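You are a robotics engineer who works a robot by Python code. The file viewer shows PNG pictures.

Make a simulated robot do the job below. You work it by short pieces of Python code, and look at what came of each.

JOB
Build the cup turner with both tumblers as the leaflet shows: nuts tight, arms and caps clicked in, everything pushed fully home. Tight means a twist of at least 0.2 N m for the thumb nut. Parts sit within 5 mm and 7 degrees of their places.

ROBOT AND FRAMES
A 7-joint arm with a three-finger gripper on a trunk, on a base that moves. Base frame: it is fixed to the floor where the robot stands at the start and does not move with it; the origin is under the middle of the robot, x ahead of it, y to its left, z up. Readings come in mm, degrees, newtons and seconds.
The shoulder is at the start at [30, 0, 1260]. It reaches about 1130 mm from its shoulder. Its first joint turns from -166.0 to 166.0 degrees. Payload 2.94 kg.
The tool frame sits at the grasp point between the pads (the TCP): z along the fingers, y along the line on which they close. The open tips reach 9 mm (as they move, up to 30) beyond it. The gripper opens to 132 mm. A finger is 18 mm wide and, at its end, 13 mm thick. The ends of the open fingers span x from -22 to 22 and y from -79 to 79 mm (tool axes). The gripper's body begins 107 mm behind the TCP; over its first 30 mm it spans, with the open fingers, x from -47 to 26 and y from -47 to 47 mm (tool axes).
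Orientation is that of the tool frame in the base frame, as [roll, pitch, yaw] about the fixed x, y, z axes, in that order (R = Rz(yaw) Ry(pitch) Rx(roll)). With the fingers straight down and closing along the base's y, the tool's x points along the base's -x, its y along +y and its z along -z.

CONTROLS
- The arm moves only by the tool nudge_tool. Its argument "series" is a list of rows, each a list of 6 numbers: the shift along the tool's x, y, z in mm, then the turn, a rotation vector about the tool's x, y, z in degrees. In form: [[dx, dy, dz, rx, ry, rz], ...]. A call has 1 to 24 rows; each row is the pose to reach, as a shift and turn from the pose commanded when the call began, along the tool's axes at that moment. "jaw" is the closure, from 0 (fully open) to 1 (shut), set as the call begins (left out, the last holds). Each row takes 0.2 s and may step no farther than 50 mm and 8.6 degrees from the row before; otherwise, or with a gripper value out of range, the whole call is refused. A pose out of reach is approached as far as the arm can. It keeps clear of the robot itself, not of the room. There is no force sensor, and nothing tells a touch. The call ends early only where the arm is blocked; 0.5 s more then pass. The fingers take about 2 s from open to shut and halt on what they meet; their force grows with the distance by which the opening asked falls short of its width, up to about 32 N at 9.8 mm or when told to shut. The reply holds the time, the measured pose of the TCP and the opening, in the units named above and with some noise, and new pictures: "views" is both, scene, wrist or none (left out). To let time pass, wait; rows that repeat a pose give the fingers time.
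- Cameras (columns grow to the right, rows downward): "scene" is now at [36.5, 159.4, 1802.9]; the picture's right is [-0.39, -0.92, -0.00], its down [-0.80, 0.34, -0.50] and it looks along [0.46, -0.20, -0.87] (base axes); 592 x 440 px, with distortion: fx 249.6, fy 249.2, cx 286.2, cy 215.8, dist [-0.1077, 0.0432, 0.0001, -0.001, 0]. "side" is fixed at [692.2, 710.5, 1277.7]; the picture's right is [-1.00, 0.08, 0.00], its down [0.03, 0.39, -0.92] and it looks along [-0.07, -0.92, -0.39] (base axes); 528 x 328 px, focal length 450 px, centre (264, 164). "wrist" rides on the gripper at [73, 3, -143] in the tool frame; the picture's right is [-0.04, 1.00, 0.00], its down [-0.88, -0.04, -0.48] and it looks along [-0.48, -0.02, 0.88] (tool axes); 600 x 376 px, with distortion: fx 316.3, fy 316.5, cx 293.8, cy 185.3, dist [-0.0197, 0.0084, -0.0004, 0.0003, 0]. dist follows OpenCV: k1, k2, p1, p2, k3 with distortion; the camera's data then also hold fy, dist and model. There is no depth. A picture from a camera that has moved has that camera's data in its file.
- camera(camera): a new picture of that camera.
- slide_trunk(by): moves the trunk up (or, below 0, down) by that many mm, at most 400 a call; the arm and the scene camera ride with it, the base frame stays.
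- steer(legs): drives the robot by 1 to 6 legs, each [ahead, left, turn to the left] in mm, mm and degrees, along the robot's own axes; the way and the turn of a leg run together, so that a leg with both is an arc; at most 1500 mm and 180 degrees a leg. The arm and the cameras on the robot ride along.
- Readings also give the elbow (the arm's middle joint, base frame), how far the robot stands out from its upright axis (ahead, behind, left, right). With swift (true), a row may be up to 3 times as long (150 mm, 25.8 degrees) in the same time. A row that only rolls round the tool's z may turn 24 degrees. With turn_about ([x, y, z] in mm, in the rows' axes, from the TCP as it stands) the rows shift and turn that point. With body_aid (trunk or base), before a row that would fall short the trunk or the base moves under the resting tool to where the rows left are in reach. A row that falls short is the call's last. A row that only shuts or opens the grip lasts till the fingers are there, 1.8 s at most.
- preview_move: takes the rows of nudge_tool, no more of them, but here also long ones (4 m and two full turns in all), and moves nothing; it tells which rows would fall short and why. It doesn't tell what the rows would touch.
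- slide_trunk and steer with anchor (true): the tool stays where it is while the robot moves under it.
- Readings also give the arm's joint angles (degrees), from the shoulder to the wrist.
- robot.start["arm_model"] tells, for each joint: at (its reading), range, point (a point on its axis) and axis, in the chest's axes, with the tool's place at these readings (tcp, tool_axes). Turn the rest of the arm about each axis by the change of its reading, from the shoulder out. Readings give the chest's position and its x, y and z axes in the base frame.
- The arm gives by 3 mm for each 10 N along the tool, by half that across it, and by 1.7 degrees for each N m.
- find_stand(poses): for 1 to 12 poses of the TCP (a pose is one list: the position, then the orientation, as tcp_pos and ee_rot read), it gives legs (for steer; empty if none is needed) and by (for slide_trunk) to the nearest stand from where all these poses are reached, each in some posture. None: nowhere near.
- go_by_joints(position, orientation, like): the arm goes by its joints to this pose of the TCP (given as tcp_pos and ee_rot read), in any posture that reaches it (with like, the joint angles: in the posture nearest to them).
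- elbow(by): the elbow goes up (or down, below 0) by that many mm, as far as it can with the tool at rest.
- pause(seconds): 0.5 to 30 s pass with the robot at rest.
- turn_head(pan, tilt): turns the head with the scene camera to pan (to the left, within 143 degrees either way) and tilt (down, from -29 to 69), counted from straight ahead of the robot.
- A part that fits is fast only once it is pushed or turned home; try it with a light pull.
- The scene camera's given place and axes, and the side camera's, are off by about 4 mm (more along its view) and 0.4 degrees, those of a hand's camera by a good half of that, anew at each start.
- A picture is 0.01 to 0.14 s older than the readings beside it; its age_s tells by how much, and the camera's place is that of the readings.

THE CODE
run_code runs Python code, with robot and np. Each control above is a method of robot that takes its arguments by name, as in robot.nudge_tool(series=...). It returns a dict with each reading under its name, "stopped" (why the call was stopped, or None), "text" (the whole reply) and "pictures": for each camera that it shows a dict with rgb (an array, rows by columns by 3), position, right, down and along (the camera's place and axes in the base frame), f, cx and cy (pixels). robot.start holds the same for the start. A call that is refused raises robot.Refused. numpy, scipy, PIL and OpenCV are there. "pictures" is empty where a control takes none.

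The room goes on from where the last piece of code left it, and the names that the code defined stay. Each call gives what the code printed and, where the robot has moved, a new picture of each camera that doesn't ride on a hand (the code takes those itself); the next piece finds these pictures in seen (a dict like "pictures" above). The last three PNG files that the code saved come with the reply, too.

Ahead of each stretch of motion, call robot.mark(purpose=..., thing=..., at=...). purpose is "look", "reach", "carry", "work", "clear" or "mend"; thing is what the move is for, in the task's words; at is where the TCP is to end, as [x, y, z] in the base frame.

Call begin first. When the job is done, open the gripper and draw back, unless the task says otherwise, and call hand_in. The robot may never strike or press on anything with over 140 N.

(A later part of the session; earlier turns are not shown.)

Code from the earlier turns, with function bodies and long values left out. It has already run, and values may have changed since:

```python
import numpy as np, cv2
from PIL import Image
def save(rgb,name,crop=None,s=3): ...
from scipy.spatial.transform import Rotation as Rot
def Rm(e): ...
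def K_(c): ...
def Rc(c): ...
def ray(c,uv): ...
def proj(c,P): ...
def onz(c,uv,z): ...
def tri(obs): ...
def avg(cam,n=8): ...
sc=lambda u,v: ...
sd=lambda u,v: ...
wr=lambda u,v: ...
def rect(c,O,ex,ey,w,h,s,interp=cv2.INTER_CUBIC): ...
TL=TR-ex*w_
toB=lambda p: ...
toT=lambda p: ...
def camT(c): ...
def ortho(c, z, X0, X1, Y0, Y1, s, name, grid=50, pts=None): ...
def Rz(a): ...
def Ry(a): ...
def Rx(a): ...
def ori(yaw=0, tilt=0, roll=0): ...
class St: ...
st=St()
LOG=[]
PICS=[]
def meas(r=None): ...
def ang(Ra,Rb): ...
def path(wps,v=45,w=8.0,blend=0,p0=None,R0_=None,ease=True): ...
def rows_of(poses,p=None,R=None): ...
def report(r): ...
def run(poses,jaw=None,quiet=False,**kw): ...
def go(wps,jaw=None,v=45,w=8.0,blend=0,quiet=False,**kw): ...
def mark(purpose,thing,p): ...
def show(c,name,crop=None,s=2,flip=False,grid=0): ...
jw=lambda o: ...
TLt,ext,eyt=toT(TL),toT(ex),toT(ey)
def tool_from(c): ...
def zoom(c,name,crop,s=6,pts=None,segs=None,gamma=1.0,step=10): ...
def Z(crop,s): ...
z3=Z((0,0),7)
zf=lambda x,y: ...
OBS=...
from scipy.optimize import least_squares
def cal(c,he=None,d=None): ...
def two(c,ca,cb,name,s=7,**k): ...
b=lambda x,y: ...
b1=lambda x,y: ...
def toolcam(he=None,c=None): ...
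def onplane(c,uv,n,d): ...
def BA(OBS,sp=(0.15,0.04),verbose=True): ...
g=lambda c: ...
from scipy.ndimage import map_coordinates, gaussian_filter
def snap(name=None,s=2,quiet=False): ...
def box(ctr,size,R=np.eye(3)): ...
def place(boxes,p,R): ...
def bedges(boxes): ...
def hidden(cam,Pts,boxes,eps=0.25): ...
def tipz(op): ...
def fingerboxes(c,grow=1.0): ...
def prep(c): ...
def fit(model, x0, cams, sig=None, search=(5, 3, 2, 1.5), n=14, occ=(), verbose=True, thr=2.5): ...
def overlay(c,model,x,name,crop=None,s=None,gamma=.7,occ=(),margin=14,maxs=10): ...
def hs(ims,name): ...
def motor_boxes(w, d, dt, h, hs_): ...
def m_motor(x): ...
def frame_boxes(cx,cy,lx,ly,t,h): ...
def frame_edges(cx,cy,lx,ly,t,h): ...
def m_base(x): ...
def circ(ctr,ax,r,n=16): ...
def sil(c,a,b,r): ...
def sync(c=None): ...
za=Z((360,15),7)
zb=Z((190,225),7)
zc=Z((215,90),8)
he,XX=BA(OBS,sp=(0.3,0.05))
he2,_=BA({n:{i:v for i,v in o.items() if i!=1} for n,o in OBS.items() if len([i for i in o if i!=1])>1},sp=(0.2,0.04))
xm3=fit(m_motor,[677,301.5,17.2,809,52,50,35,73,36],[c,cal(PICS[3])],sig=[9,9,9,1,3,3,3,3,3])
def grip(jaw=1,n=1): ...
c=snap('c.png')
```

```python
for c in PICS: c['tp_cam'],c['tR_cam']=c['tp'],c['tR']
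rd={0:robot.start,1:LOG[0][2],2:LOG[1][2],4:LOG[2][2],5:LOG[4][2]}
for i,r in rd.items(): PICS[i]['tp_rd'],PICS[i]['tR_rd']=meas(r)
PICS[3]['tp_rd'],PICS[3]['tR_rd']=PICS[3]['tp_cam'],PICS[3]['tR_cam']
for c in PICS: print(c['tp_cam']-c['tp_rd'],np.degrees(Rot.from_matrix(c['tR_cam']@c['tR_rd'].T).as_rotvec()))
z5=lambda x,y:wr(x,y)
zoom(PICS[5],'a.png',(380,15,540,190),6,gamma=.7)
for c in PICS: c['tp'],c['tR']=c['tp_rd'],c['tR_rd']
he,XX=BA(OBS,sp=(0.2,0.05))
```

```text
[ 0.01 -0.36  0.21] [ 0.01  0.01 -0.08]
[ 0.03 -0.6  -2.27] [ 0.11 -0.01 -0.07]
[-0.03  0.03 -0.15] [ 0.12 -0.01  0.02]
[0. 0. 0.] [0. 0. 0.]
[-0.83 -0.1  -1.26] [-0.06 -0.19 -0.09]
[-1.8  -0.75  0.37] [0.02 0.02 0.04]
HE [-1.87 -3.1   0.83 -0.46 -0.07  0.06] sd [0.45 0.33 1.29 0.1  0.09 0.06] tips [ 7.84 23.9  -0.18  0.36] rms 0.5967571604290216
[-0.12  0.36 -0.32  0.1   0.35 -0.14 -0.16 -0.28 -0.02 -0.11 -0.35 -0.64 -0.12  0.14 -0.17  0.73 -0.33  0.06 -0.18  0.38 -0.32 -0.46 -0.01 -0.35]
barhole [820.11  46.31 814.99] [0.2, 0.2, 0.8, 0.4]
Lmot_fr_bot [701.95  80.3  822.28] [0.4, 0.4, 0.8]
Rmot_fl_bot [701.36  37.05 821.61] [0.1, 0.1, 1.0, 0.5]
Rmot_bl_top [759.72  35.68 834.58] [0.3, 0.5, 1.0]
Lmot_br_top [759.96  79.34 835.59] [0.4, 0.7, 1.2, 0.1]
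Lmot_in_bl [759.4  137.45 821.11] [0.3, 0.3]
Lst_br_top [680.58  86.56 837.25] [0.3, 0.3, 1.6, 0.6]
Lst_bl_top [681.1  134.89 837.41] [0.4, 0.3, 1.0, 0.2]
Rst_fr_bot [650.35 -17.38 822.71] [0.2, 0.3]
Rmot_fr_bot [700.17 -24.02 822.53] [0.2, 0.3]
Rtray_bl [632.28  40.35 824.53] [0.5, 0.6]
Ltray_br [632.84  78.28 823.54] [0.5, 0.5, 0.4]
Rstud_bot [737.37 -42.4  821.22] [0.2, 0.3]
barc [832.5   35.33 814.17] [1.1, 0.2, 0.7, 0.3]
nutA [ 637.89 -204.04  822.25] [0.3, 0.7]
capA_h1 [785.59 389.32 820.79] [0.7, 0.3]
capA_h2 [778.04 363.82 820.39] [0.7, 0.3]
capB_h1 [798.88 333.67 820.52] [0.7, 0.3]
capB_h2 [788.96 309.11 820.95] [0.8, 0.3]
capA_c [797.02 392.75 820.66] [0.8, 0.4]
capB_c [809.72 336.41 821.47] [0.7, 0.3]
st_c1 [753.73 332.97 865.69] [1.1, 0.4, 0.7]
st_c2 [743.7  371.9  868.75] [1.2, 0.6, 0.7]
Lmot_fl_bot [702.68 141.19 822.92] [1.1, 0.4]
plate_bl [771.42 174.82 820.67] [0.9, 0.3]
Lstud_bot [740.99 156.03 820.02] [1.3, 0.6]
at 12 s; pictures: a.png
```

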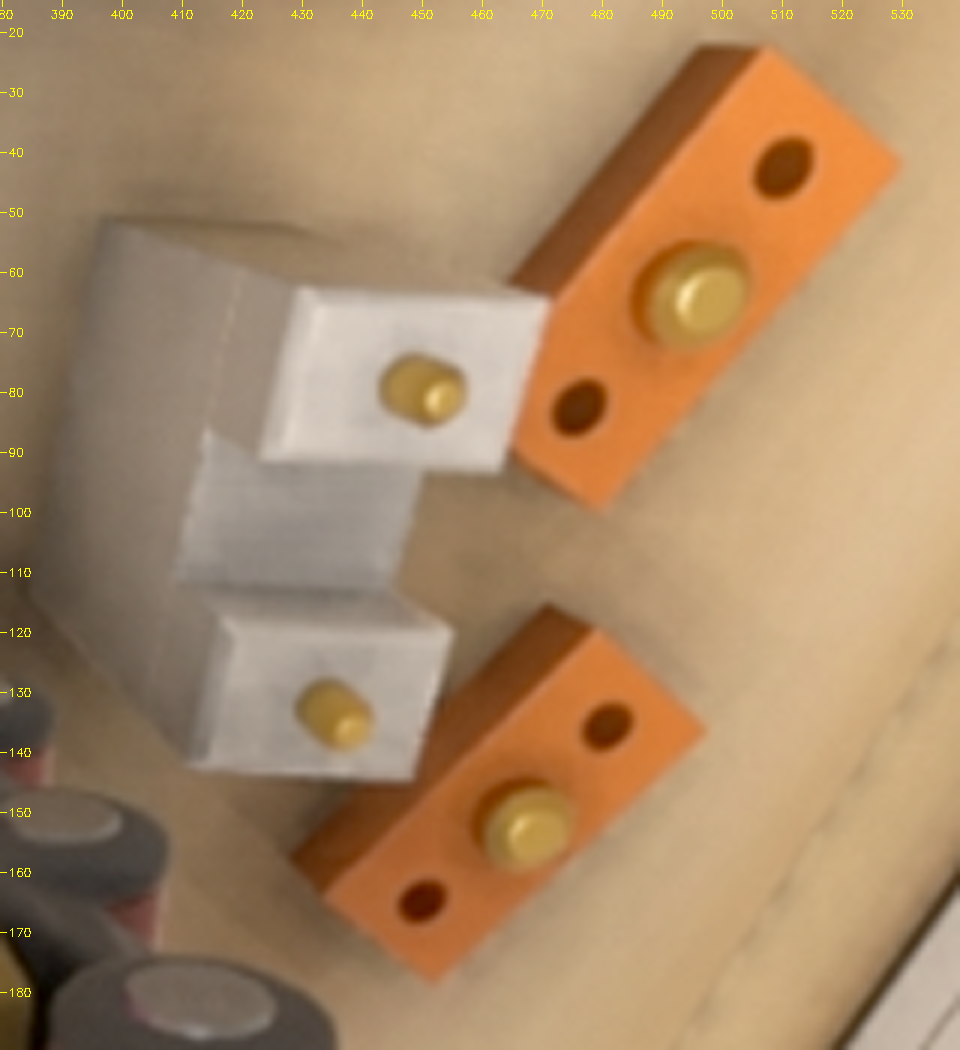

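```python
z5=Z((380,15),6)
for n,q in {'capA_h1':(784,168),'capA_h2':(579,408),'capB_h1':(608,726),'capB_h2':(422,902),'capA_c':(905,161),'capB_c':(709,730),'st_c1':(413,781),'st_c2':(552,296)}.items(): OBS[n][5]=z5(*q)
OBS['Lmot_fl_bot'][5]=wr(551,616); OBS['plate_bl'][5]=wr(719,588)
PICS[3]['tp'],PICS[3]['tR']=toT([0,0,0])+np.array([698.81,298.02,1006.75]),PICS[3]['tR_cam']
he,XX=BA(OBS,sp=(0.4,0.06))
HE=he
def snap(name=None,s=2,quiet=False):
    c=camT(robot.camera(camera='wrist')['pictures']['wrist'])
    c['tp_cam'],c['tR_cam']=tool_from(c); c['tp'],c['tR']=meas(); c['open']=st.last['opening']; c['cp'],c['cR']=st.p.copy(),st.R.copy()
    PICS.append(c)
    if name: show(c,name,s=s,flip=False)
    if not quiet: print('pic',len(PICS)-1,'cam-reading',c['tp_cam']-c['tp'])
    return cal(c)
def sync(): st.p,st.R=[a.copy() for a in meas()]
c=cal(PICS[5])
def m_motor(x):
    w,d,dt,h,hs_=x[4:9]
    B=place(motor_boxes(w,d,dt,h-2,hs_),[x[0],x[1],x[3]],Rz(x[2])); T=place([box([d/2-dt/2,0,h-1],[dt-4,w-4,2])],[x[0],x[1],x[3]],Rz(x[2]))
    return bedges(B)+[e for e in bedges(T) if min(e[0][2],e[1][2])>x[3]+h-.1],B
xm3=fit(m_motor,[677.5,301.5,17.2,809,52,50,35,74,36],[cal(PICS[i]) for i in(1,3,4)],sig=[9,9,9,1,3,3,3,3,3],search=(2,1.5,1.5))
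xm5=fit(m_motor,xm3+np.r_[1.5,np.zeros(8)],[c],sig=[9,9,9,.02,.02,.02,.02,.02,.02],search=(3,2,1.5))
hs([overlay(cal(PICS[3]),m_motor,xm3,None,s=5),overlay(cal(PICS[4]),m_motor,xm3,None,s=5),overlay(c,m_motor,xm5,None,s=4)],'a.png')
xb=fit(m_base,[730.8,57.7,-1,821.6,51.7,59,61,13.5,-65,29,49,15.5,4],[cal(PICS[i]) for i in (0,1,3,4)],search=(2,1.5,1.5))
hs([overlay(cal(PICS[i]),m_base,xb,None,s=4) for i in (1,3,4)],'b.png')
```

```text
HE [-1.85 -2.82  1.68 -0.35 -0.13  0.06] sd [0.46 0.35 1.2  0.1  0.09 0.07] tips [ 8.34 24.32 -0.19  0.24] rms 0.5268875577681272
[-0.04  0.22 -0.24 -0.06  0.48 -0.1  -0.07 -0.22  0.05  0.02 -0.3  -0.51  0.01  0.05 -0.04  0.64 -0.26  0.06 -0.13  0.4  -0.28 -0.37  0.01 -0.26]
barhole [820.57  45.97 814.63] [0.3, 0.2, 0.9, 0.9]
Lmot_fr_bot [702.35  79.94 821.72] [0.4, 0.4, 0.9]
Rmot_fl_bot [701.75  36.67 821.21] [0.2, 0.1, 1.1, 0.9]
Rmot_bl_top [760.11  35.35 834.24] [0.4, 0.5, 1.1]
Lmot_br_top [760.4   79.01 835.11] [0.5, 0.8, 1.3, 0.5]
Lmot_in_bl [759.72 137.   820.68] [0.4, 0.3]
Lst_br_top [680.98  86.2  836.7 ] [0.4, 0.4, 1.7, 0.9]
Lst_bl_top [681.49 134.55 836.74] [0.5, 0.3, 1.1, 0.6]
Rst_fr_bot [650.82 -17.74 822.27] [0.3, 0.4]
Rmot_fr_bot [700.62 -24.35 822.18] [0.3, 0.3]
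Rtray_bl [632.73  39.95 824.  ] [0.4, 0.7]
Ltray_br [633.25  77.81 823.07] [0.6, 0.6, 0.9]
Rstud_bot [737.82 -42.71 820.93] [0.2, 0.4]
barc [832.95  34.98 813.84] [1.2, 0.2, 0.8, 0.4]
nutA [ 638.41 -204.32  822.05] [0.2, 0.7]
capA_h1 [785.03 388.73 821.78] [0.9, 1.1, 0.6]
capA_h2 [777.67 363.48 821.22] [0.9, 1.1, 0.7]
capB_h1 [798.7  333.57 820.84] [0.9, 1.0, 0.7]
capB_h2 [788.86 308.99 821.03] [1.0, 0.9, 0.5]
capA_c [796.69 392.3  820.91] [1.0, 1.0, 0.6]
capB_c [809.5  336.2  821.54] [1.0, 0.9, 0.5]
st_c1 [754.23 332.84 864.56] [1.3, 1.0, 0.7, 0.6]
st_c2 [744.22 371.91 867.27] [1.4, 1.0, 0.6, 0.8]
Lmot_fl_bot [703.04 141.05 822.59] [1.2, 0.8, 0.4]
plate_bl [771.51 174.89 820.76] [1.0, 0.8, 0.4]
Lstud_bot [741.31 155.9  819.65] [1.4, 1.1]
fit [678.18 301.79  17.4  806.67  52.16  50.24  35.26  76.23  40.24] n [188, 154, 176] med px 0.27
fit [679.49 302.29  17.29 806.67  52.16  50.24  35.26  76.23  40.24] n [150] med px 0.21
fit [730.83  57.34  -0.95 820.7   51.61  58.55  60.01  13.59 -65.1   28.    47.9   15.05   3.19] n [327, 562, 197, 281] med px 0.25
at 12 s; pictures: a.png, b.png
```

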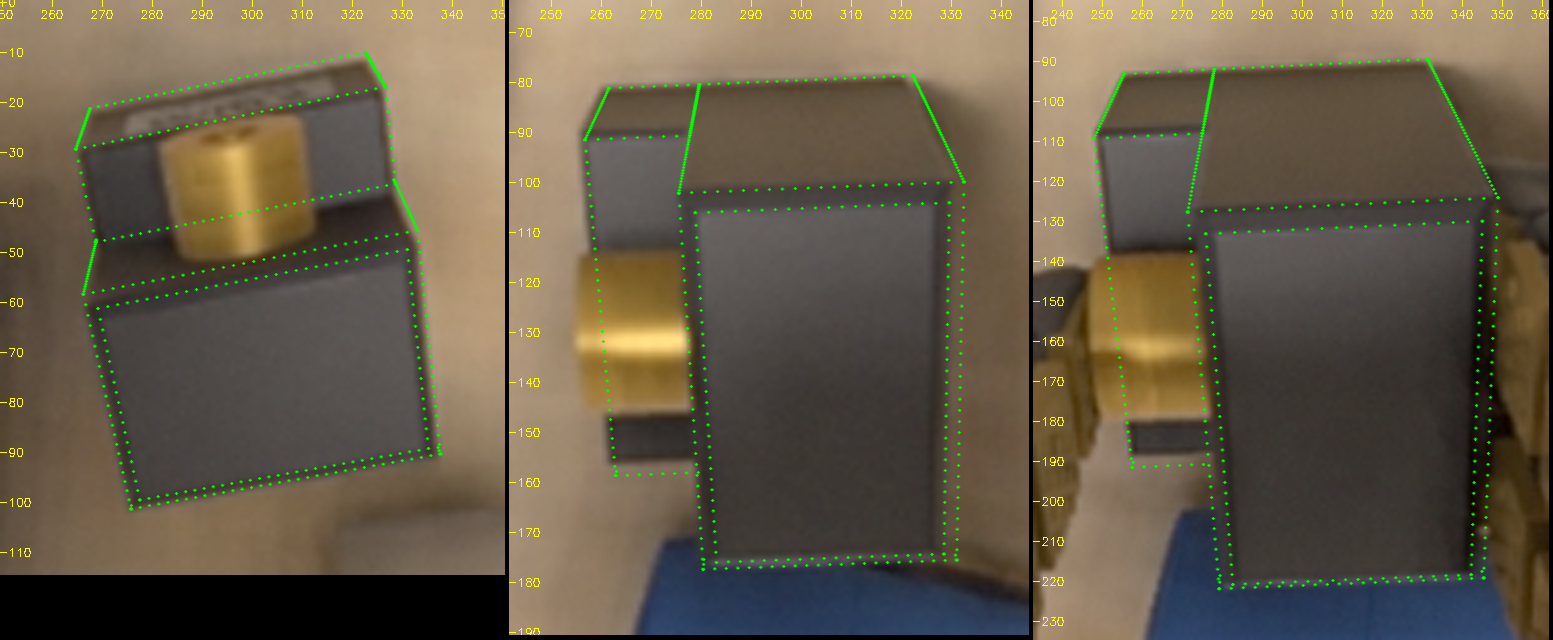

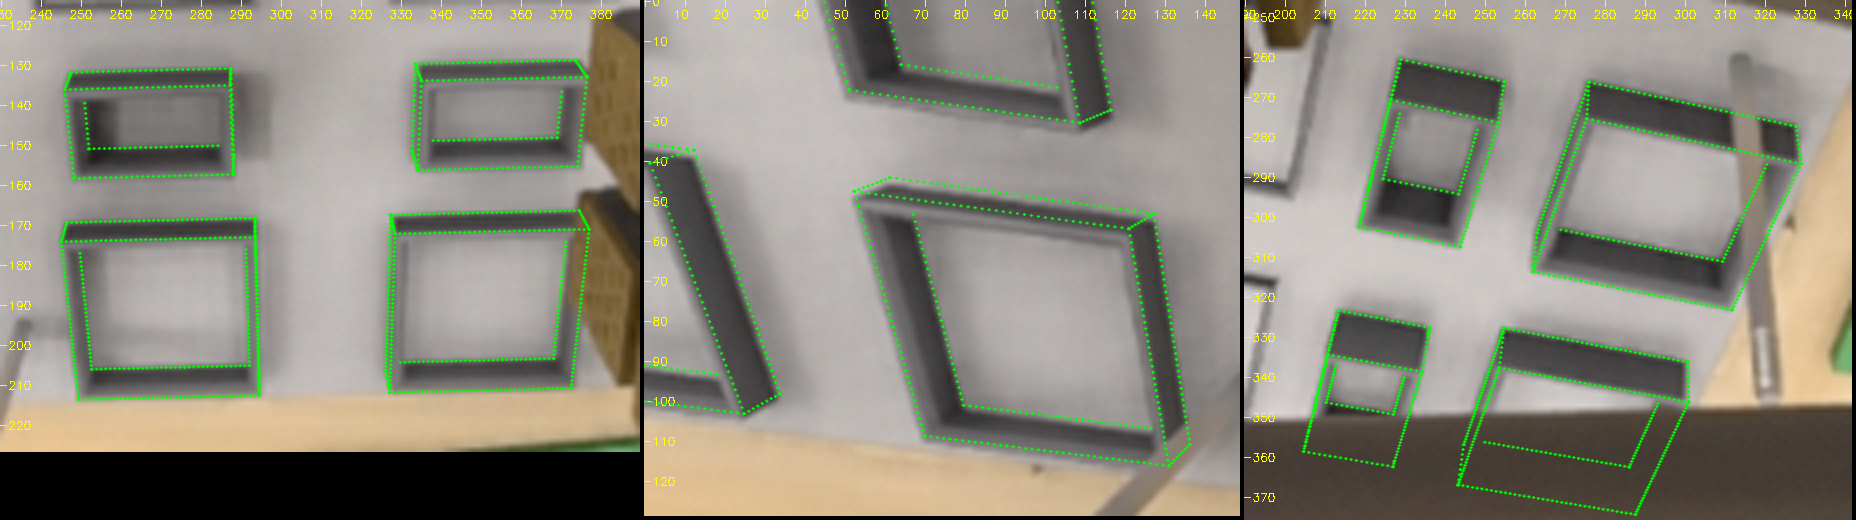

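```python
def inhand(c,p,R): return c['tR'].T@(np.array(p)-c['tp']),c['tR'].T@R
def tcp_for(h,p,R):
    Rt=R@h[1].T; return np.array(p)-Rt@h[0],Rt
def bp(x,y,z=0,xb_=None):
    q=xb if xb_ is None else xb_
    return np.array([q[0],q[1],q[3]])+Rz(q[2])@np.array([x,y,z],float)
MD=xm3[4:9].copy()
H=inhand(c,[xm5[0],xm5[1],xm5[3]],Rz(xm5[2])); print(H[0])
sync()
p,R=tcp_for(H,bp(0,xb[4],20),Rz(xb[2])); print(p)
mark('carry','motor',p-[0,0,20])
go([(st.p+[0,0,25],None,20),([680,285,950],None),([690,130,955],R),(p+[0,0,22],R),(p,R,15)],v=40)
c=snap('c.png')
```

```text
[ 1.24  0.55 72.13]
[731.24 107.84 912.83]
t=15.7 tcp [728.82 107.23 912.3 ] err [-2.42 -0.61 -0.53] rot err [0.1, -0.1, 0.23] open 49.3 j [15.6, 46.0, 23.3, 67.0, 0.1, 43.3, 98.5] 
pic 6 cam-reading [-1.61 -0.72 -0.8 ]
at 16 s; pictures: scene, side, c.png
```

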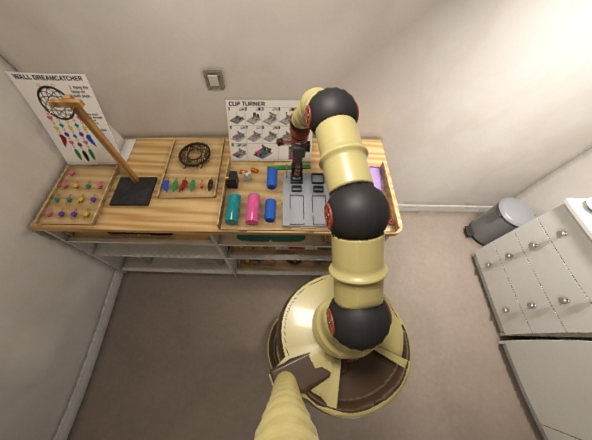

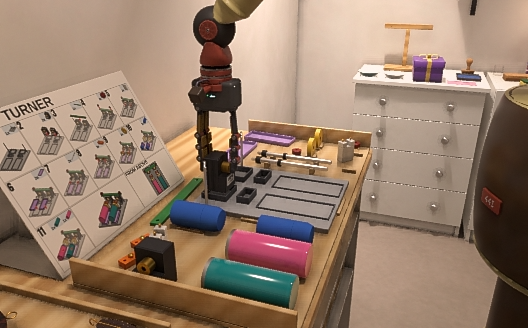

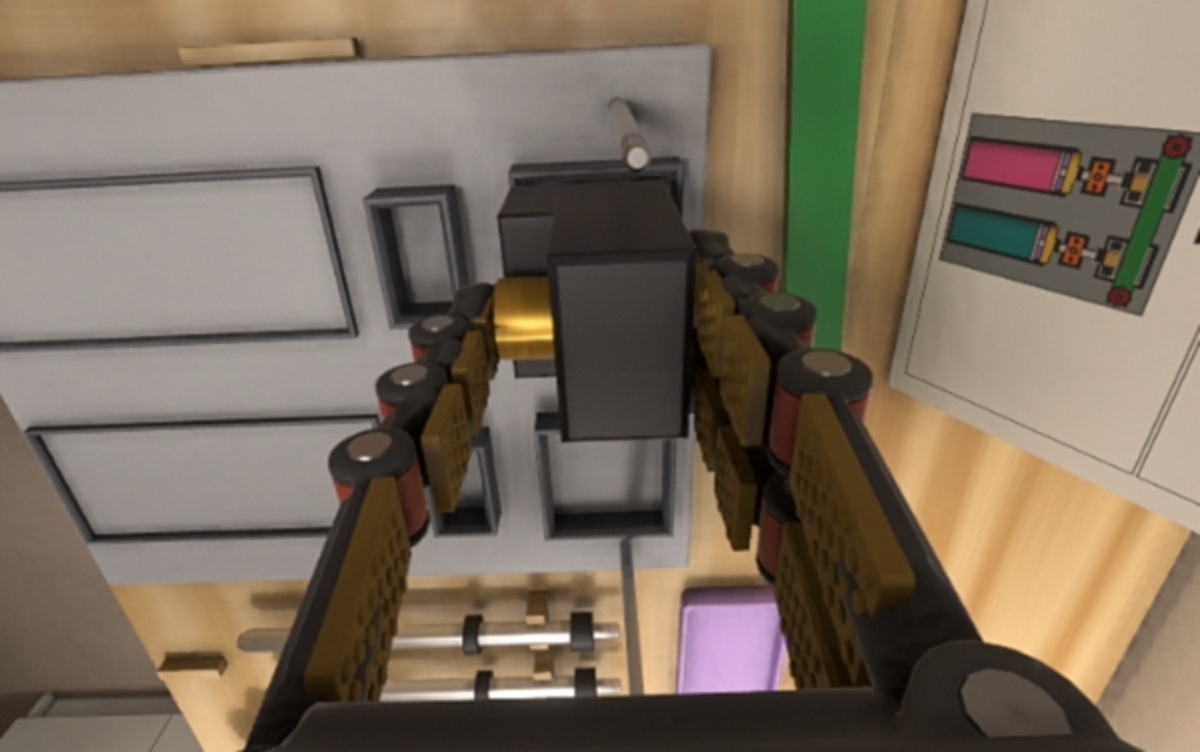

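```python
def held(c,H): return c['tp']+c['tR']@H[0],c['tR']@H[1]
def yaw_of(R): return np.degrees(np.arctan2(R[1,0],R[0,0]))
pm,Rm_=held(c,H)
occ=place(motor_boxes(*MD),pm,Rm_)
def refit_base(c,occ=(),x0=None,sz=.3,**k):
    x0=xb if x0 is None else x0
    return fit(m_base,x0,[c],sig=[5,5,1,sz]+[.01]*9,occ=occ,**k)
xb6=refit_base(c,occ,search=(3,2,1.5))
xm6=fit(m_motor,np.r_[pm[0],pm[1],yaw_of(Rm_),pm[2],MD],[c],sig=[3,3,2,.02,.02,.02,.02,.02,.02],search=(2,1.5))
print('pocket',bp(0,xb[4],0,xb6),'motor',xm6[:4],pm)
hs([overlay(c,m_base,xb6,None,crop=(170,60,360,280),s=4,occ=occ),overlay(c,m_motor,xm6,None,crop=(235,65,365,160),s=6)],'a.png')
TLt=toT(TL)
Image.fromarray(rect(c,TLt+eyt*205+ext*290,ext,eyt,90,100,9,cv2.INTER_LANCZOS4)).save('b.png')
```

```text
fit [731.76  56.04  -0.93 821.22  52.09  58.55  60.01  13.59 -65.1   28.    47.9   15.05   3.19] n [293] med px 0.20
fit [729.28 108.43  -1.04 840.17  52.16  50.24  34.35  76.23  40.24] n [168] med px 0.21
pocket [732.6  107.65 821.22] motor [729.28 108.43  -1.04 840.17] [729.39 108.46 840.17]
at 16 s; pictures: a.png, b.png
```

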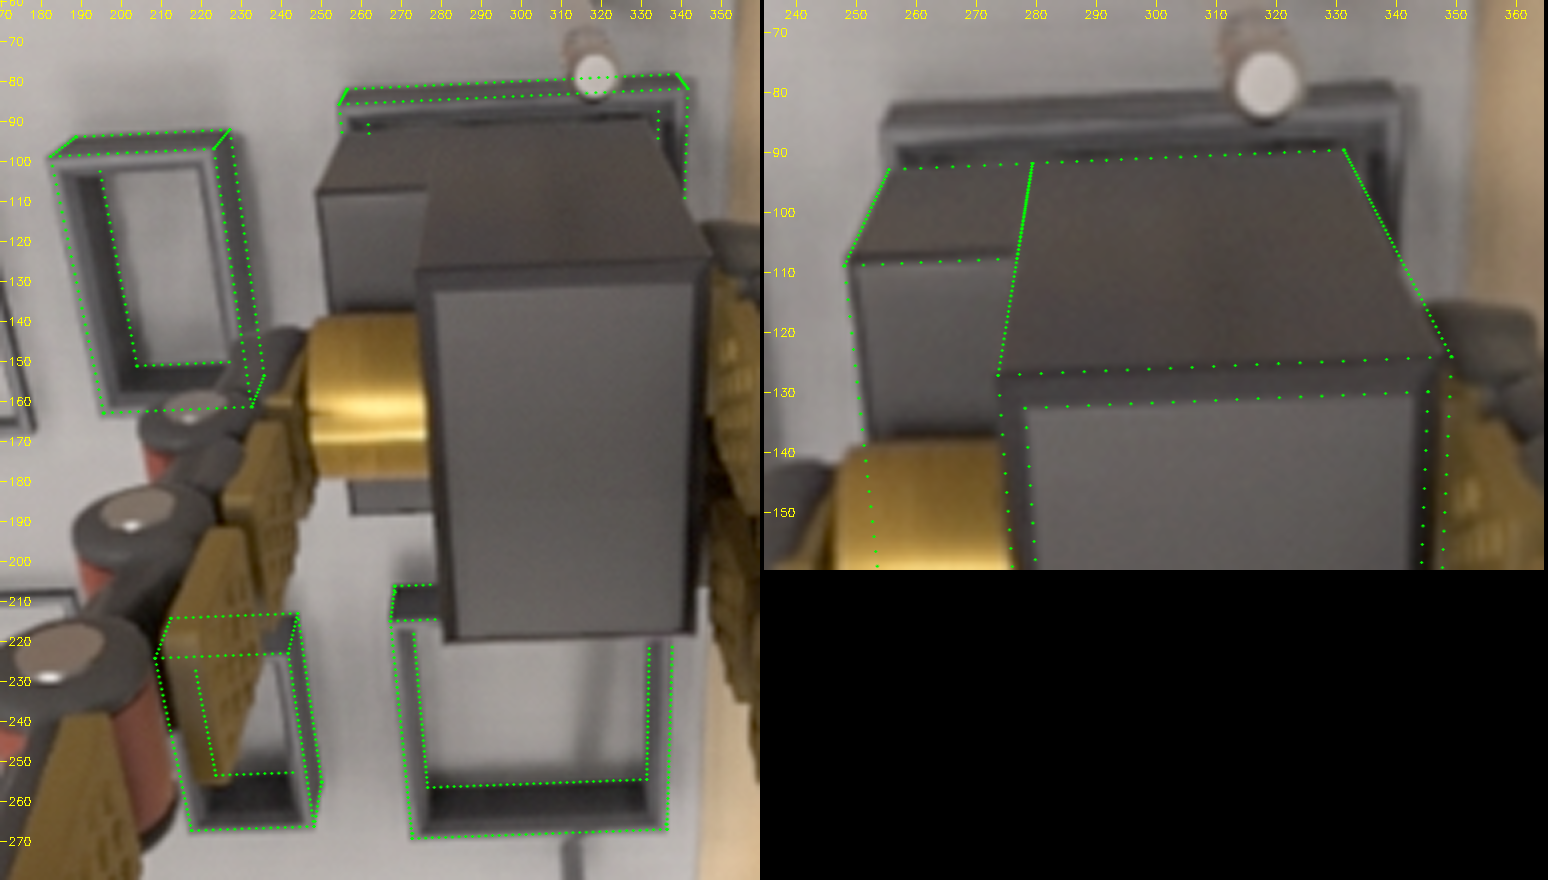

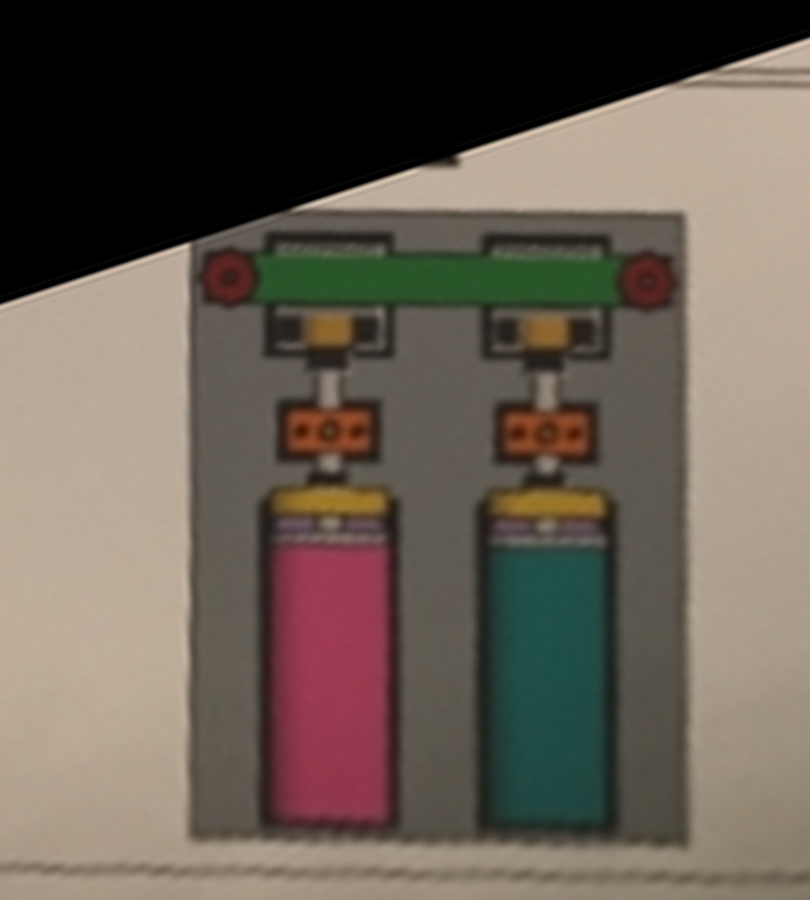

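```python
def fit(model,x0,cams,sig=None,search=(5,3,2,1.5),n=14,occ=(),verbose=True,thr=2.5,prior=None):
    x=np.array(x0,float); x0=x.copy() if prior is None else np.array(prior,float); sig=np.full(len(x),50.) if sig is None else np.array(sig,float)
    free=sig>0.05; ts=(np.arange(n)+.5)/n*0.84+0.08
    def full(y): z=x.copy(); z[free]=y; return z
    def pts(x,c):
        E,B=model(x,c) if model.__code__.co_argcount>1 else model(x)
        A=np.array([e[0] for e in E]);Bb=np.array([e[1] for e in E])
        return (A[:,None]+ts[None,:,None]*(Bb-A)[:,None]).reshape(-1,3),np.repeat(Bb-A,n,0),B
    for sr in search:
        M=[]
        for c in cams:
            Pp,Dd,B=pts(x,c); G=prep(c); H,W=G[0].shape
            uv=proj(c,Pp); t=proj(c,Pp+Dd*1e-3)-uv; L=np.linalg.norm(t,axis=1)*1e3; t/=np.linalg.norm(t,axis=1)[:,None]+1e-12
            nn=np.stack([-t[:,1],t[:,0]],1)
            ok=~hidden(c,Pp,list(B)+list(occ)+fingerboxes(c))&(uv[:,0]>3)&(uv[:,0]<W-4)&(uv[:,1]>3)&(uv[:,1]<(340 if 'tp' in c else H-4))&(L>0.8)&((Pp-c['position'])@c['along']>20)
            ss=np.arange(-sr-.5,sr+.51,.25)
            Q=uv[:,None]+ss[None,:,None]*nn[:,None]
            pr=sum(np.stack([map_coordinates(g_,[Q[...,1]+k*t[:,None,1],Q[...,0]+k*t[:,None,0]],order=1,mode='nearest') for g_ in G],-1) for k in(-1,0,1))/3
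            gr=np.linalg.norm(pr[:,4:]-pr[:,:-4],axis=2); s2=ss[2:-2]
            k=np.argmax(gr*np.exp(-(s2/(sr*1.2))**2/2),1); ii=np.arange(len(k))
            for _ in range(3):
                kk=np.clip(k,1,len(s2)-2); k=kk+np.argmax(np.stack([gr[ii,kk-1],gr[ii,kk]+1e-9,gr[ii,kk+1]],1),1)-1
            ok&=(k>0)&(k<len(s2)-1)&(gr[ii,k]>thr); k=np.clip(k,1,len(s2)-2)
            wv=np.clip(gr-0.6*gr[ii,k][:,None],0,None)*(np.abs(np.arange(len(s2))[None]-k[:,None])<=4)
            off=(wv*s2).sum(1)/(wv.sum(1)+1e-9)
            w=np.clip(gr[ii,k]/15,0.25,1)*np.sqrt(np.clip(L/n/2,0.02,1))
            M.append((ok,uv+off[:,None]*nn,nn,w))
        fs=max(0.6,sr/3)
        def raw(x): return [((proj(c,pts(x,c)[0])-q)*nn).sum(1)[ok] for c,(ok,q,nn,w) in zip(cams,M)]
        ww=np.concatenate([m[3][m[0]] for m in M])
        def f(y):
            z=full(y); r=np.concatenate(raw(z))
            return np.concatenate([((z-x0)/sig)[free],np.sign(r)*fs*np.sqrt(np.log1p((r/fs)**2))*ww/0.8])
        s=least_squares(f,x[free]); x=full(s.x)
    fit.sd=np.sqrt(np.diag(np.linalg.inv(s.jac.T@s.jac)))
    if verbose: print('fit',x,'sd',fit.sd,'n',[int(m[0].sum()) for m in M],'med px',[round(float(np.median(np.abs(r))),2) if len(r) else None for r in raw(x)])
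    return x
xb[4]=52
xb6=refit_base(c,occ,search=(3,2,1.5))
d=bp(0,52,0,xb6)-np.array([xm6[0],xm6[1],xm6[3]]); print(d)
sync(); p0=st.p.copy()
go([(p0+[d[0],d[1],-2],Rz(xb6[2]-xm6[2])@st.R,6),(p0+[d[0],d[1],-13],None,6)])
```

```text
fit [731.76  56.    -0.98 821.05  52.    58.55  60.01  13.59 -65.1   28.    47.9   15.05   3.19] sd [0.08 0.1  0.06 0.19] n [291] med px [0.29]
[  3.37  -0.44 -19.12]
t=16.7 tcp [731.77 107.73 898.5 ] err [-0.43  0.94 -0.8 ] rot err [0.0, 0.3, 0.04] open 49.3 j [15.7, 48.1, 23.1, 65.4, 0.2, 43.4, 98.3]
at 17 s; pictures: scene, side
```

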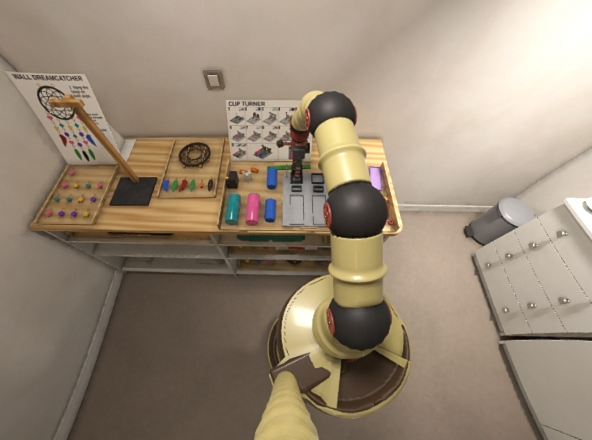

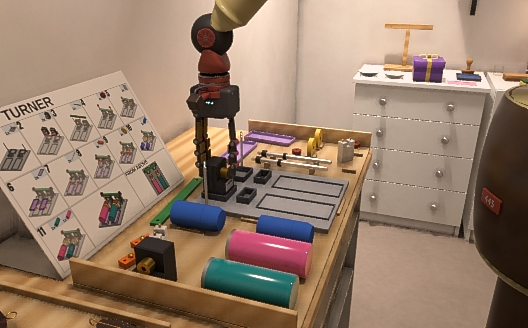

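```python
mark('work','motor',st.p-[0,0,9])
go([(st.p+[0,0,-12],None)],v=4)
c=snap()
pm,Rm_=held(c,H); occ=place(motor_boxes(*MD),pm,Rm_)
xb7=refit_base(c,occ,x0=xb6,sz=3,search=(3,2,1.5))
xm7=fit(m_motor,np.r_[pm[0],pm[1],yaw_of(Rm_),pm[2],MD],[c],sig=[3,3,2,2,.02,.02,.02,.02,.02],search=(2,1.5),occ=m_base(xb7)[1])
print(pm,bp(0,52,0,xb7))
hs([overlay(c,m_base,xb7,None,crop=(150,60,380,300),s=4,occ=occ)],'a.png')
```

```text
t=17.5 tcp [733.24 107.6  892.9 ] err [1.04 0.81 5.6 ] rot err [0.0, 0.2, 0.04] open 49.3 j [15.7, 48.8, 23.1, 64.9, 0.1, 43.1, 98.4] 
pic 7 cam-reading [-2.75 -0.28 -1.53]
fit [732.    57.03  -0.91 821.38  52.    58.55  60.01  13.59 -65.1   28.    47.9   15.05   3.19] sd [0.08 0.1  0.07 0.21] n [280] med px [0.31]
fit [732.66 108.97  -0.82 821.2   52.16  50.24  35.26  76.23  40.24] sd [0.07 0.15 0.23 0.37] n [118] med px [0.23]
[733.55 108.84 820.77] [732.83 109.03 821.38]
at 18 s; pictures: scene, side, a.png
```

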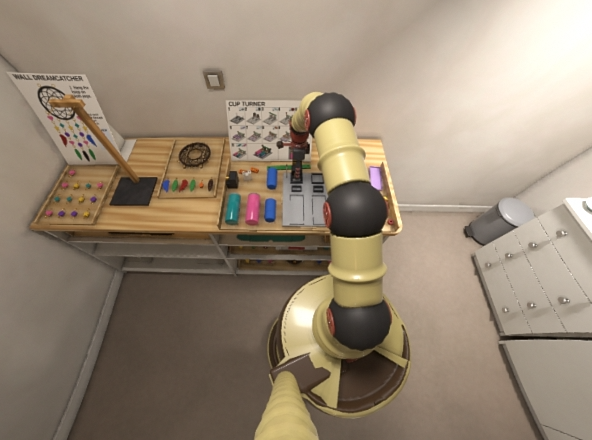

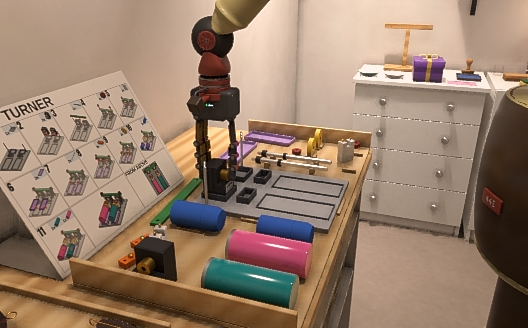

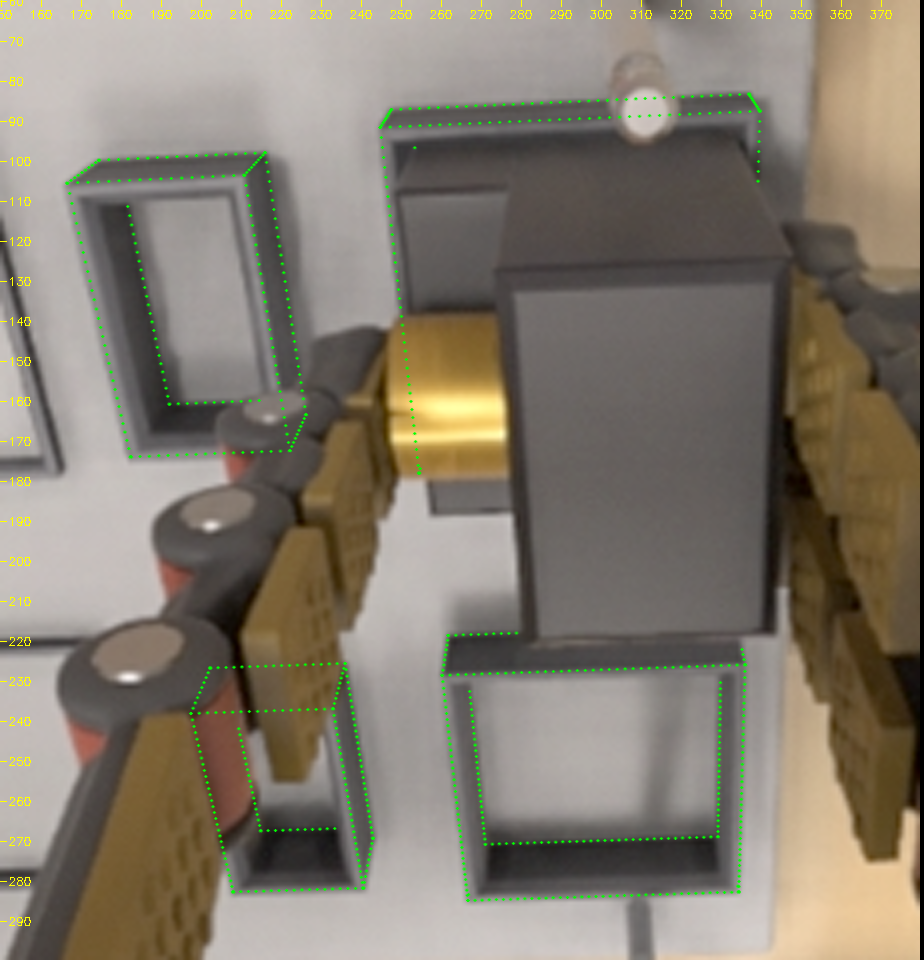

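```python
xn=fit(m_motor,np.r_[710,421,-92,806.67,MD],[cal(PICS[3]),cal(PICS[1])],sig=[9,9,9,.02,.02,.02,.02,.02,.02])
hs([overlay(cal(PICS[3]),m_motor,xn,None,s=5)],'a.png')
mark('clear','motor',st.p+[0,0,70])
go([(st.p+[0,0,5],None)],jaw=jw(66),v=2)
sync()
mark('reach','motor',[xn[0],xn[1],885])
go([(st.p+[0,0,68],None),([720,250,965],ori(-50)),([xn[0],xn[1],940],ori(xn[2]+90))],v=45)
c=snap('c.png')
```

```text
fit [709.94 420.53 -92.6  806.67  52.16  50.24  35.26  76.23  40.24] sd [0.12 0.2  0.32] n [154, 12] med px [0.23, 0.83]
t=18.5 tcp [733.58 108.84 894.  ] err [1.38 2.05 1.7 ] rot err [0.0, 0.2, -0.66] open 65.6 j [15.7, 48.6, 23.1, 65.0, 0.2, 43.1, 98.9] 
t=22.5 tcp [710.51 419.77 936.2 ] err [ 0.56 -0.76 -3.8 ] rot err [-0.1, 0.0, 0.2] open 65.6 j [-7.5, 58.9, 14.4, 49.6, 0.1, 56.7, 33.1] 
pic 8 cam-reading [ 0.26 -0.02 -0.15]
at 23 s; pictures: scene, side, a.png, c.png
```

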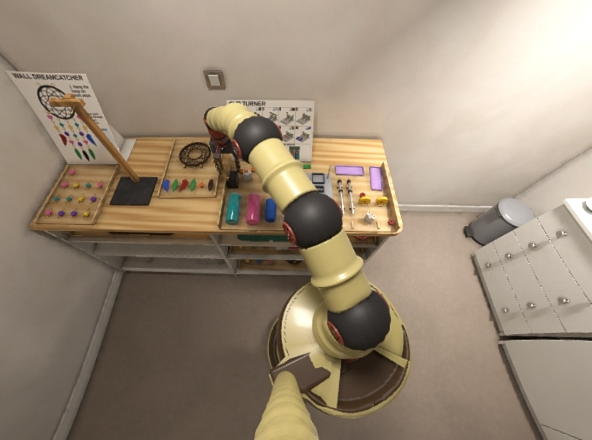

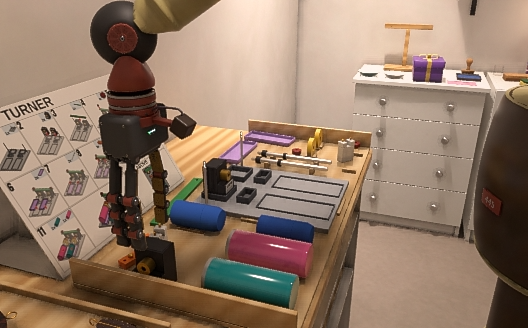

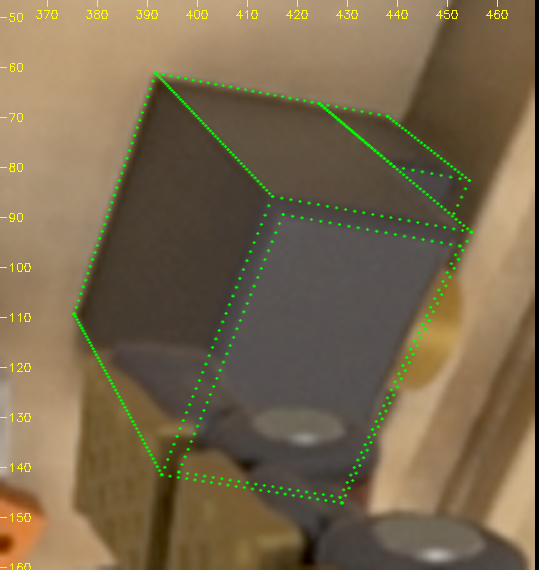

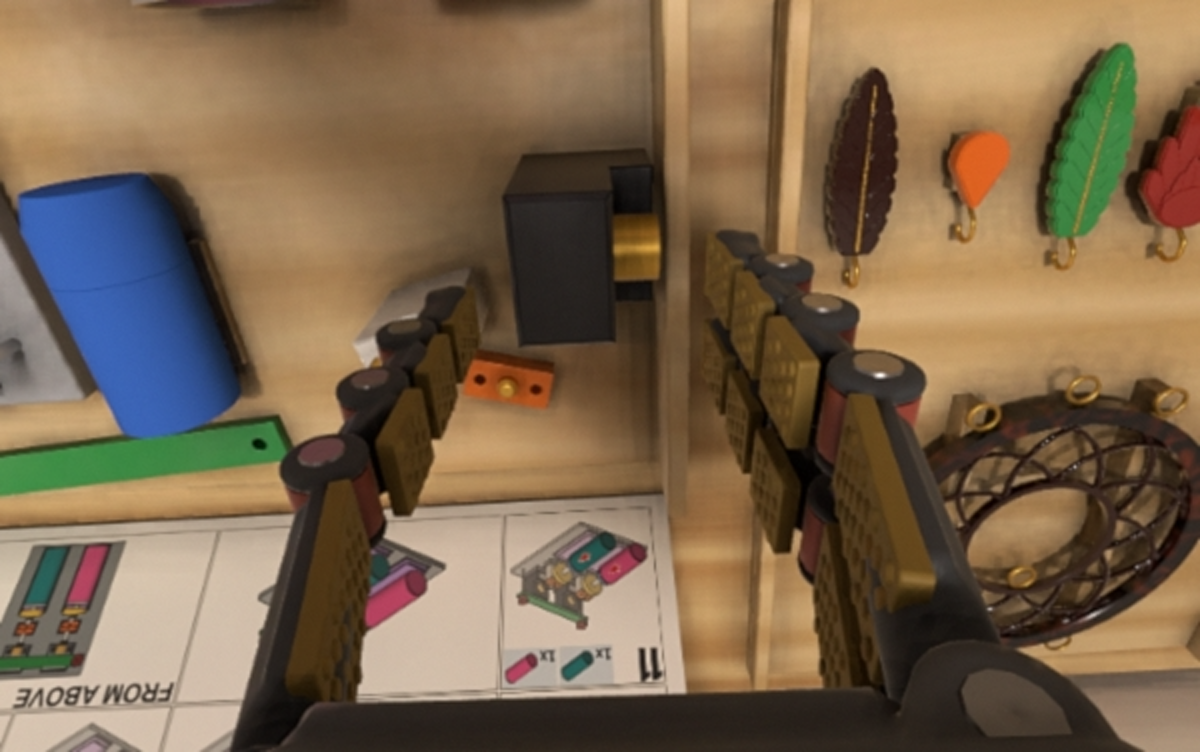

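```python
xn=fit(m_motor,xn,[c],sig=[9,9,9,.02,.02,.02,.02,.02,.02])
def stand_boxes(d,w,h,gw,gd):
    return [box([0,0,(h-gd)/2],[d,w,h-gd])]+[box([0,s*(w+gw)/4,h-gd/2],[d,(w-gw)/2,gd]) for s in(-1,1)]
def stand_edges(d,w,h,gw,gd):
    pr=[(-w/2,0),(w/2,0),(w/2,h),(gw/2,h),(gw/2,h-gd),(-gw/2,h-gd),(-gw/2,h),(-w/2,h)]
    E=[]
    for i,(y,z) in enumerate(pr):
        y2,z2=pr[(i+1)%8]; E.append((np.array([-d/2,y,z]),np.array([d/2,y,z])))
        for s in(-1,1): E.append((np.array([s*d/2,y,z]),np.array([s*d/2,y2,z2])))
    return E
def tf(E,p,R): return [(np.array(p)+R@a,np.array(p)+R@b) for a,b in E]
def m_stand(x):
    p=[x[0],x[1],x[3]];R=Rz(x[2]); return tf(stand_edges(*x[4:9]),p,R),place(stand_boxes(*x[4:9]),p,R)
cs=[cal(PICS[i]) for i in (3,4,5)]
xs=fit(m_stand,[739.5,350,14,808,20,40,58,11,12],cs,sig=[9,9,9,1,3,3,5,3,3],search=(3,2,1.5))
hs([overlay(c,m_motor,xn,None,s=4)]+[overlay(k,m_stand,xs,None,s=4) for k in cs],'a.png')
```

```text
fit [708.01 419.51 -90.56 806.67  52.16  50.24  35.26  76.23  40.24] sd [0.09 0.12 0.34] n [175] med px [0.54]
fit [741.49 350.2   12.13 808.45  20.34  40.24  53.86  13.49  12.83] sd [0.18 0.05 0.18 0.74 0.11 0.13 0.73 0.12 0.22] n [218, 172, 248] med px [0.39, 0.5, 0.16]
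at 23 s; pictures: a.png
```

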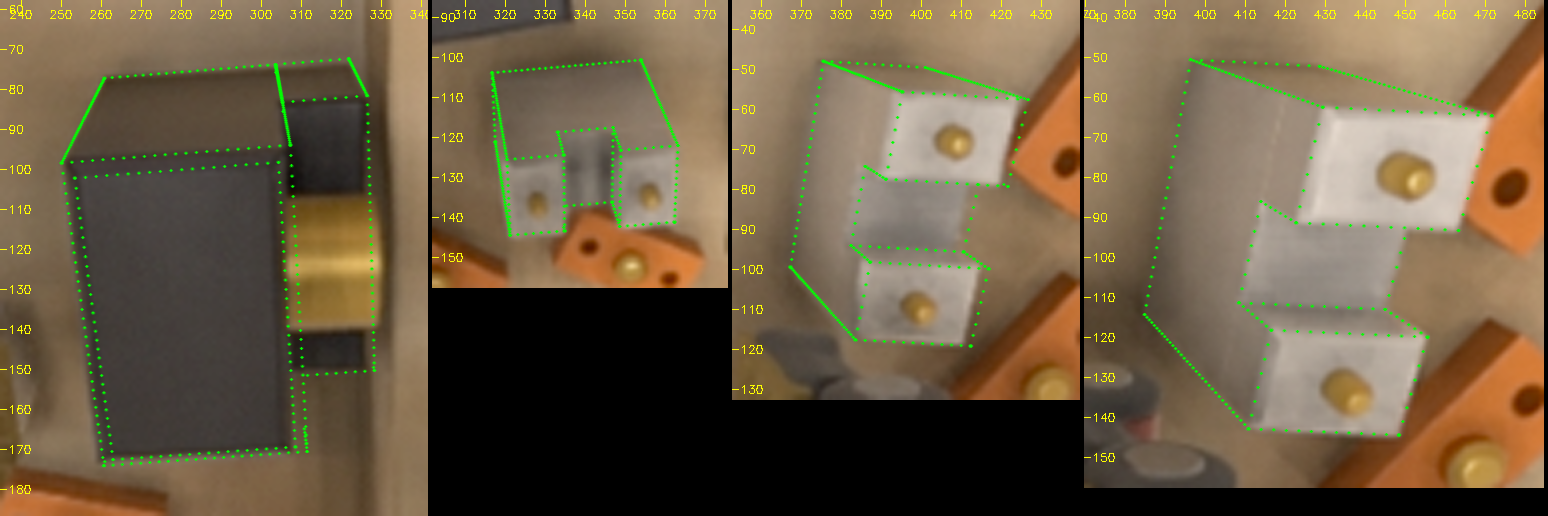

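```python
xn2=fit(m_motor,np.r_[708.3,419.5,-92.3,808,52,50,34,74,38],[c],sig=[9,9,9,1,.5,.5,1,2,3],search=(3,2,1.5))
overlay(c,m_motor,xn2,'a.png',s=6)
sync()
go([([xn2[0],xn2[1],887],ori(xn2[2]+90))],v=20,jaw=jw(62))
```

```text
fit [708.23 418.96 -92.21 807.93  52.22  49.77  33.88  73.87  34.85] sd [0.28 0.13 0.27 0.9  0.29 0.28 0.22 0.74 0.89] n [195] med px [0.22]
t=23.7 tcp [705.61 418.75 889.5 ] err [-2.62 -0.21  2.5 ] rot err [-0.1, 0.0, -0.19] open 61.7 j [-7.6, 61.9, 15.5, 48.6, 0.0, 53.6, 33.3]
at 24 s; pictures: scene, side, a.png
```

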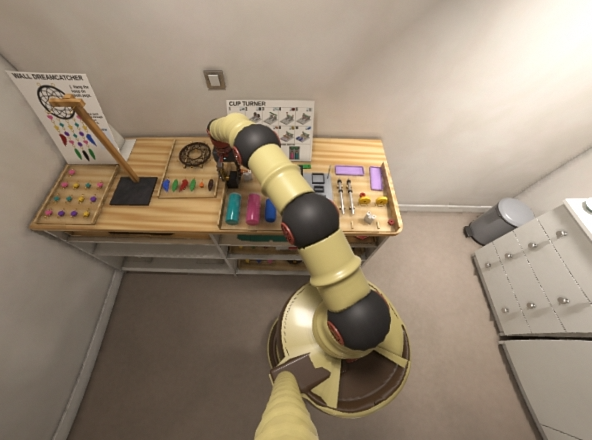

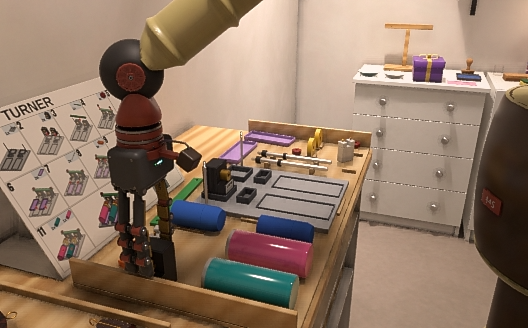

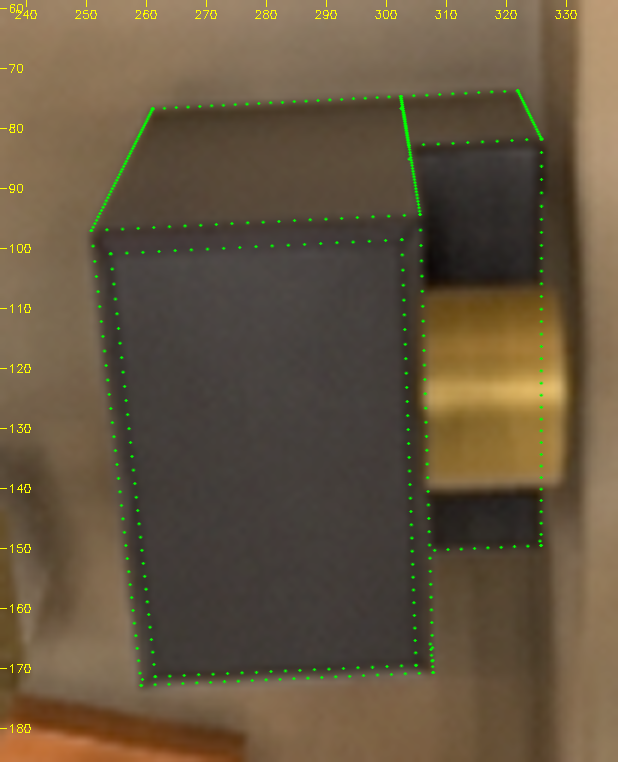

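```python
MD=np.array([52.1,49.9,34,74,35.5])
c=snap()
xa=fit(m_motor,np.r_[xn2[:4],MD],[cal(PICS[8])],sig=[9,9,9,3,0,0,0,0,0],search=(2,1.5))
xn3=fit(m_motor,np.r_[xn2[:4],MD],[c],sig=[9,9,9,3,0,0,0,0,0],search=(5,3,2,1.5))
overlay(c,m_motor,xn3,'a.png',s=5,margin=30)
print(xn3[:2]-c['tp'][:2])
```

```text
pic 9 cam-reading [ 0.63  0.77 -0.87]
code26:34: RuntimeWarning: invalid value encountered in divide
  return np.concatenate([((z-x0)/sig)[free],np.sign(r)*fs*np.sqrt(np.log1p((r/fs)**2))*ww/0.8])
fit [708.24 418.96 -92.14 807.47  52.1   49.9   34.    74.    35.5 ] sd [0.14 0.09 0.24 0.47] n [192] med px [0.19]
fit [708.24 419.23 -92.27 808.38  52.1   49.9   34.    74.    35.5 ] sd [0.12 0.07 0.2  0.29] n [199] med px [0.24]
[2.63 0.47]
at 24 s; pictures: a.png
```

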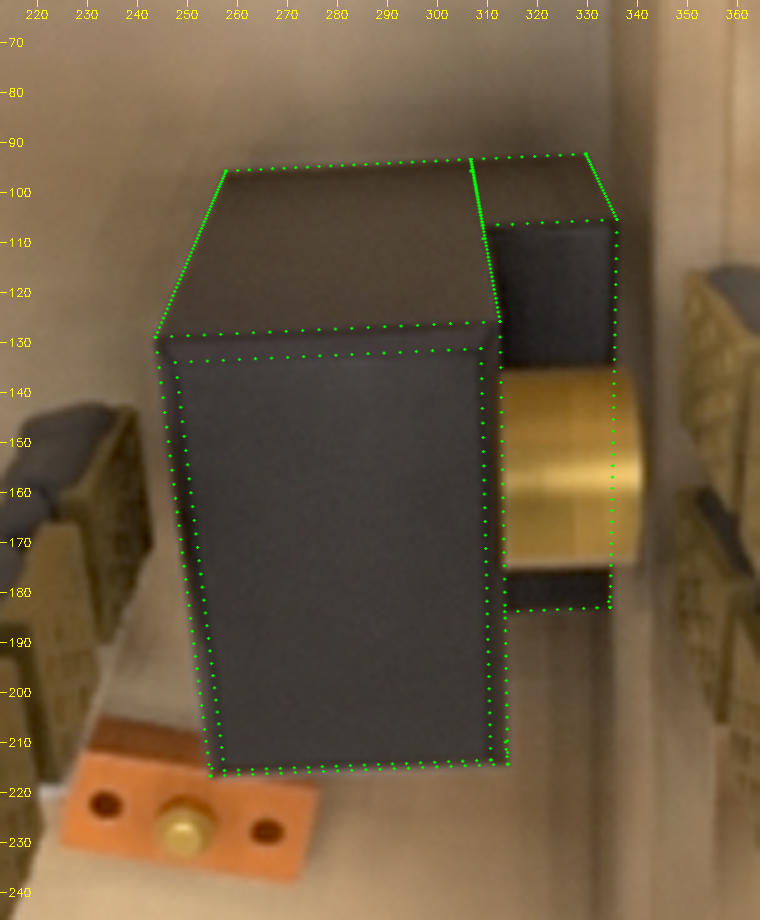

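```python
import warnings; warnings.filterwarnings('ignore')
sync()
go([([xn3[0],xn3[1],886.5],ori(xn3[2]+90))],quiet=True)
grip(jw(36))
c=snap()
xn4=fit(m_motor,np.r_[xn3[:4],MD],[c],sig=[9,9,9,3,0,0,0,0,0],search=(4,3,2,1.5))
overlay(c,m_motor,xn4,'a.png',s=5,margin=30)
H=inhand(c,[xn4[0],xn4[1],xn4[3]],Rz(xn4[2])); print(H[0])
```

```text
t=25.6 tcp [708.64 420.06 886.9 ] err [0.4  0.83 0.4 ] rot err [0.29, -0.31, 0.37] open 49.6 j [-7.5, 62.6, 15.3, 48.1, 0.1, 53.3, 32.7] 
pic 10 cam-reading [ 1.28 -0.96 -1.77]
fit [708.37 420.16 -92.2  808.89  52.1   49.9   34.    74.    35.5 ] sd [0.12 0.08 0.21 0.29] n [191] med px [0.26]
[ 0.68 -0.32 78.01]
at 26 s; pictures: scene, side, a.png
```

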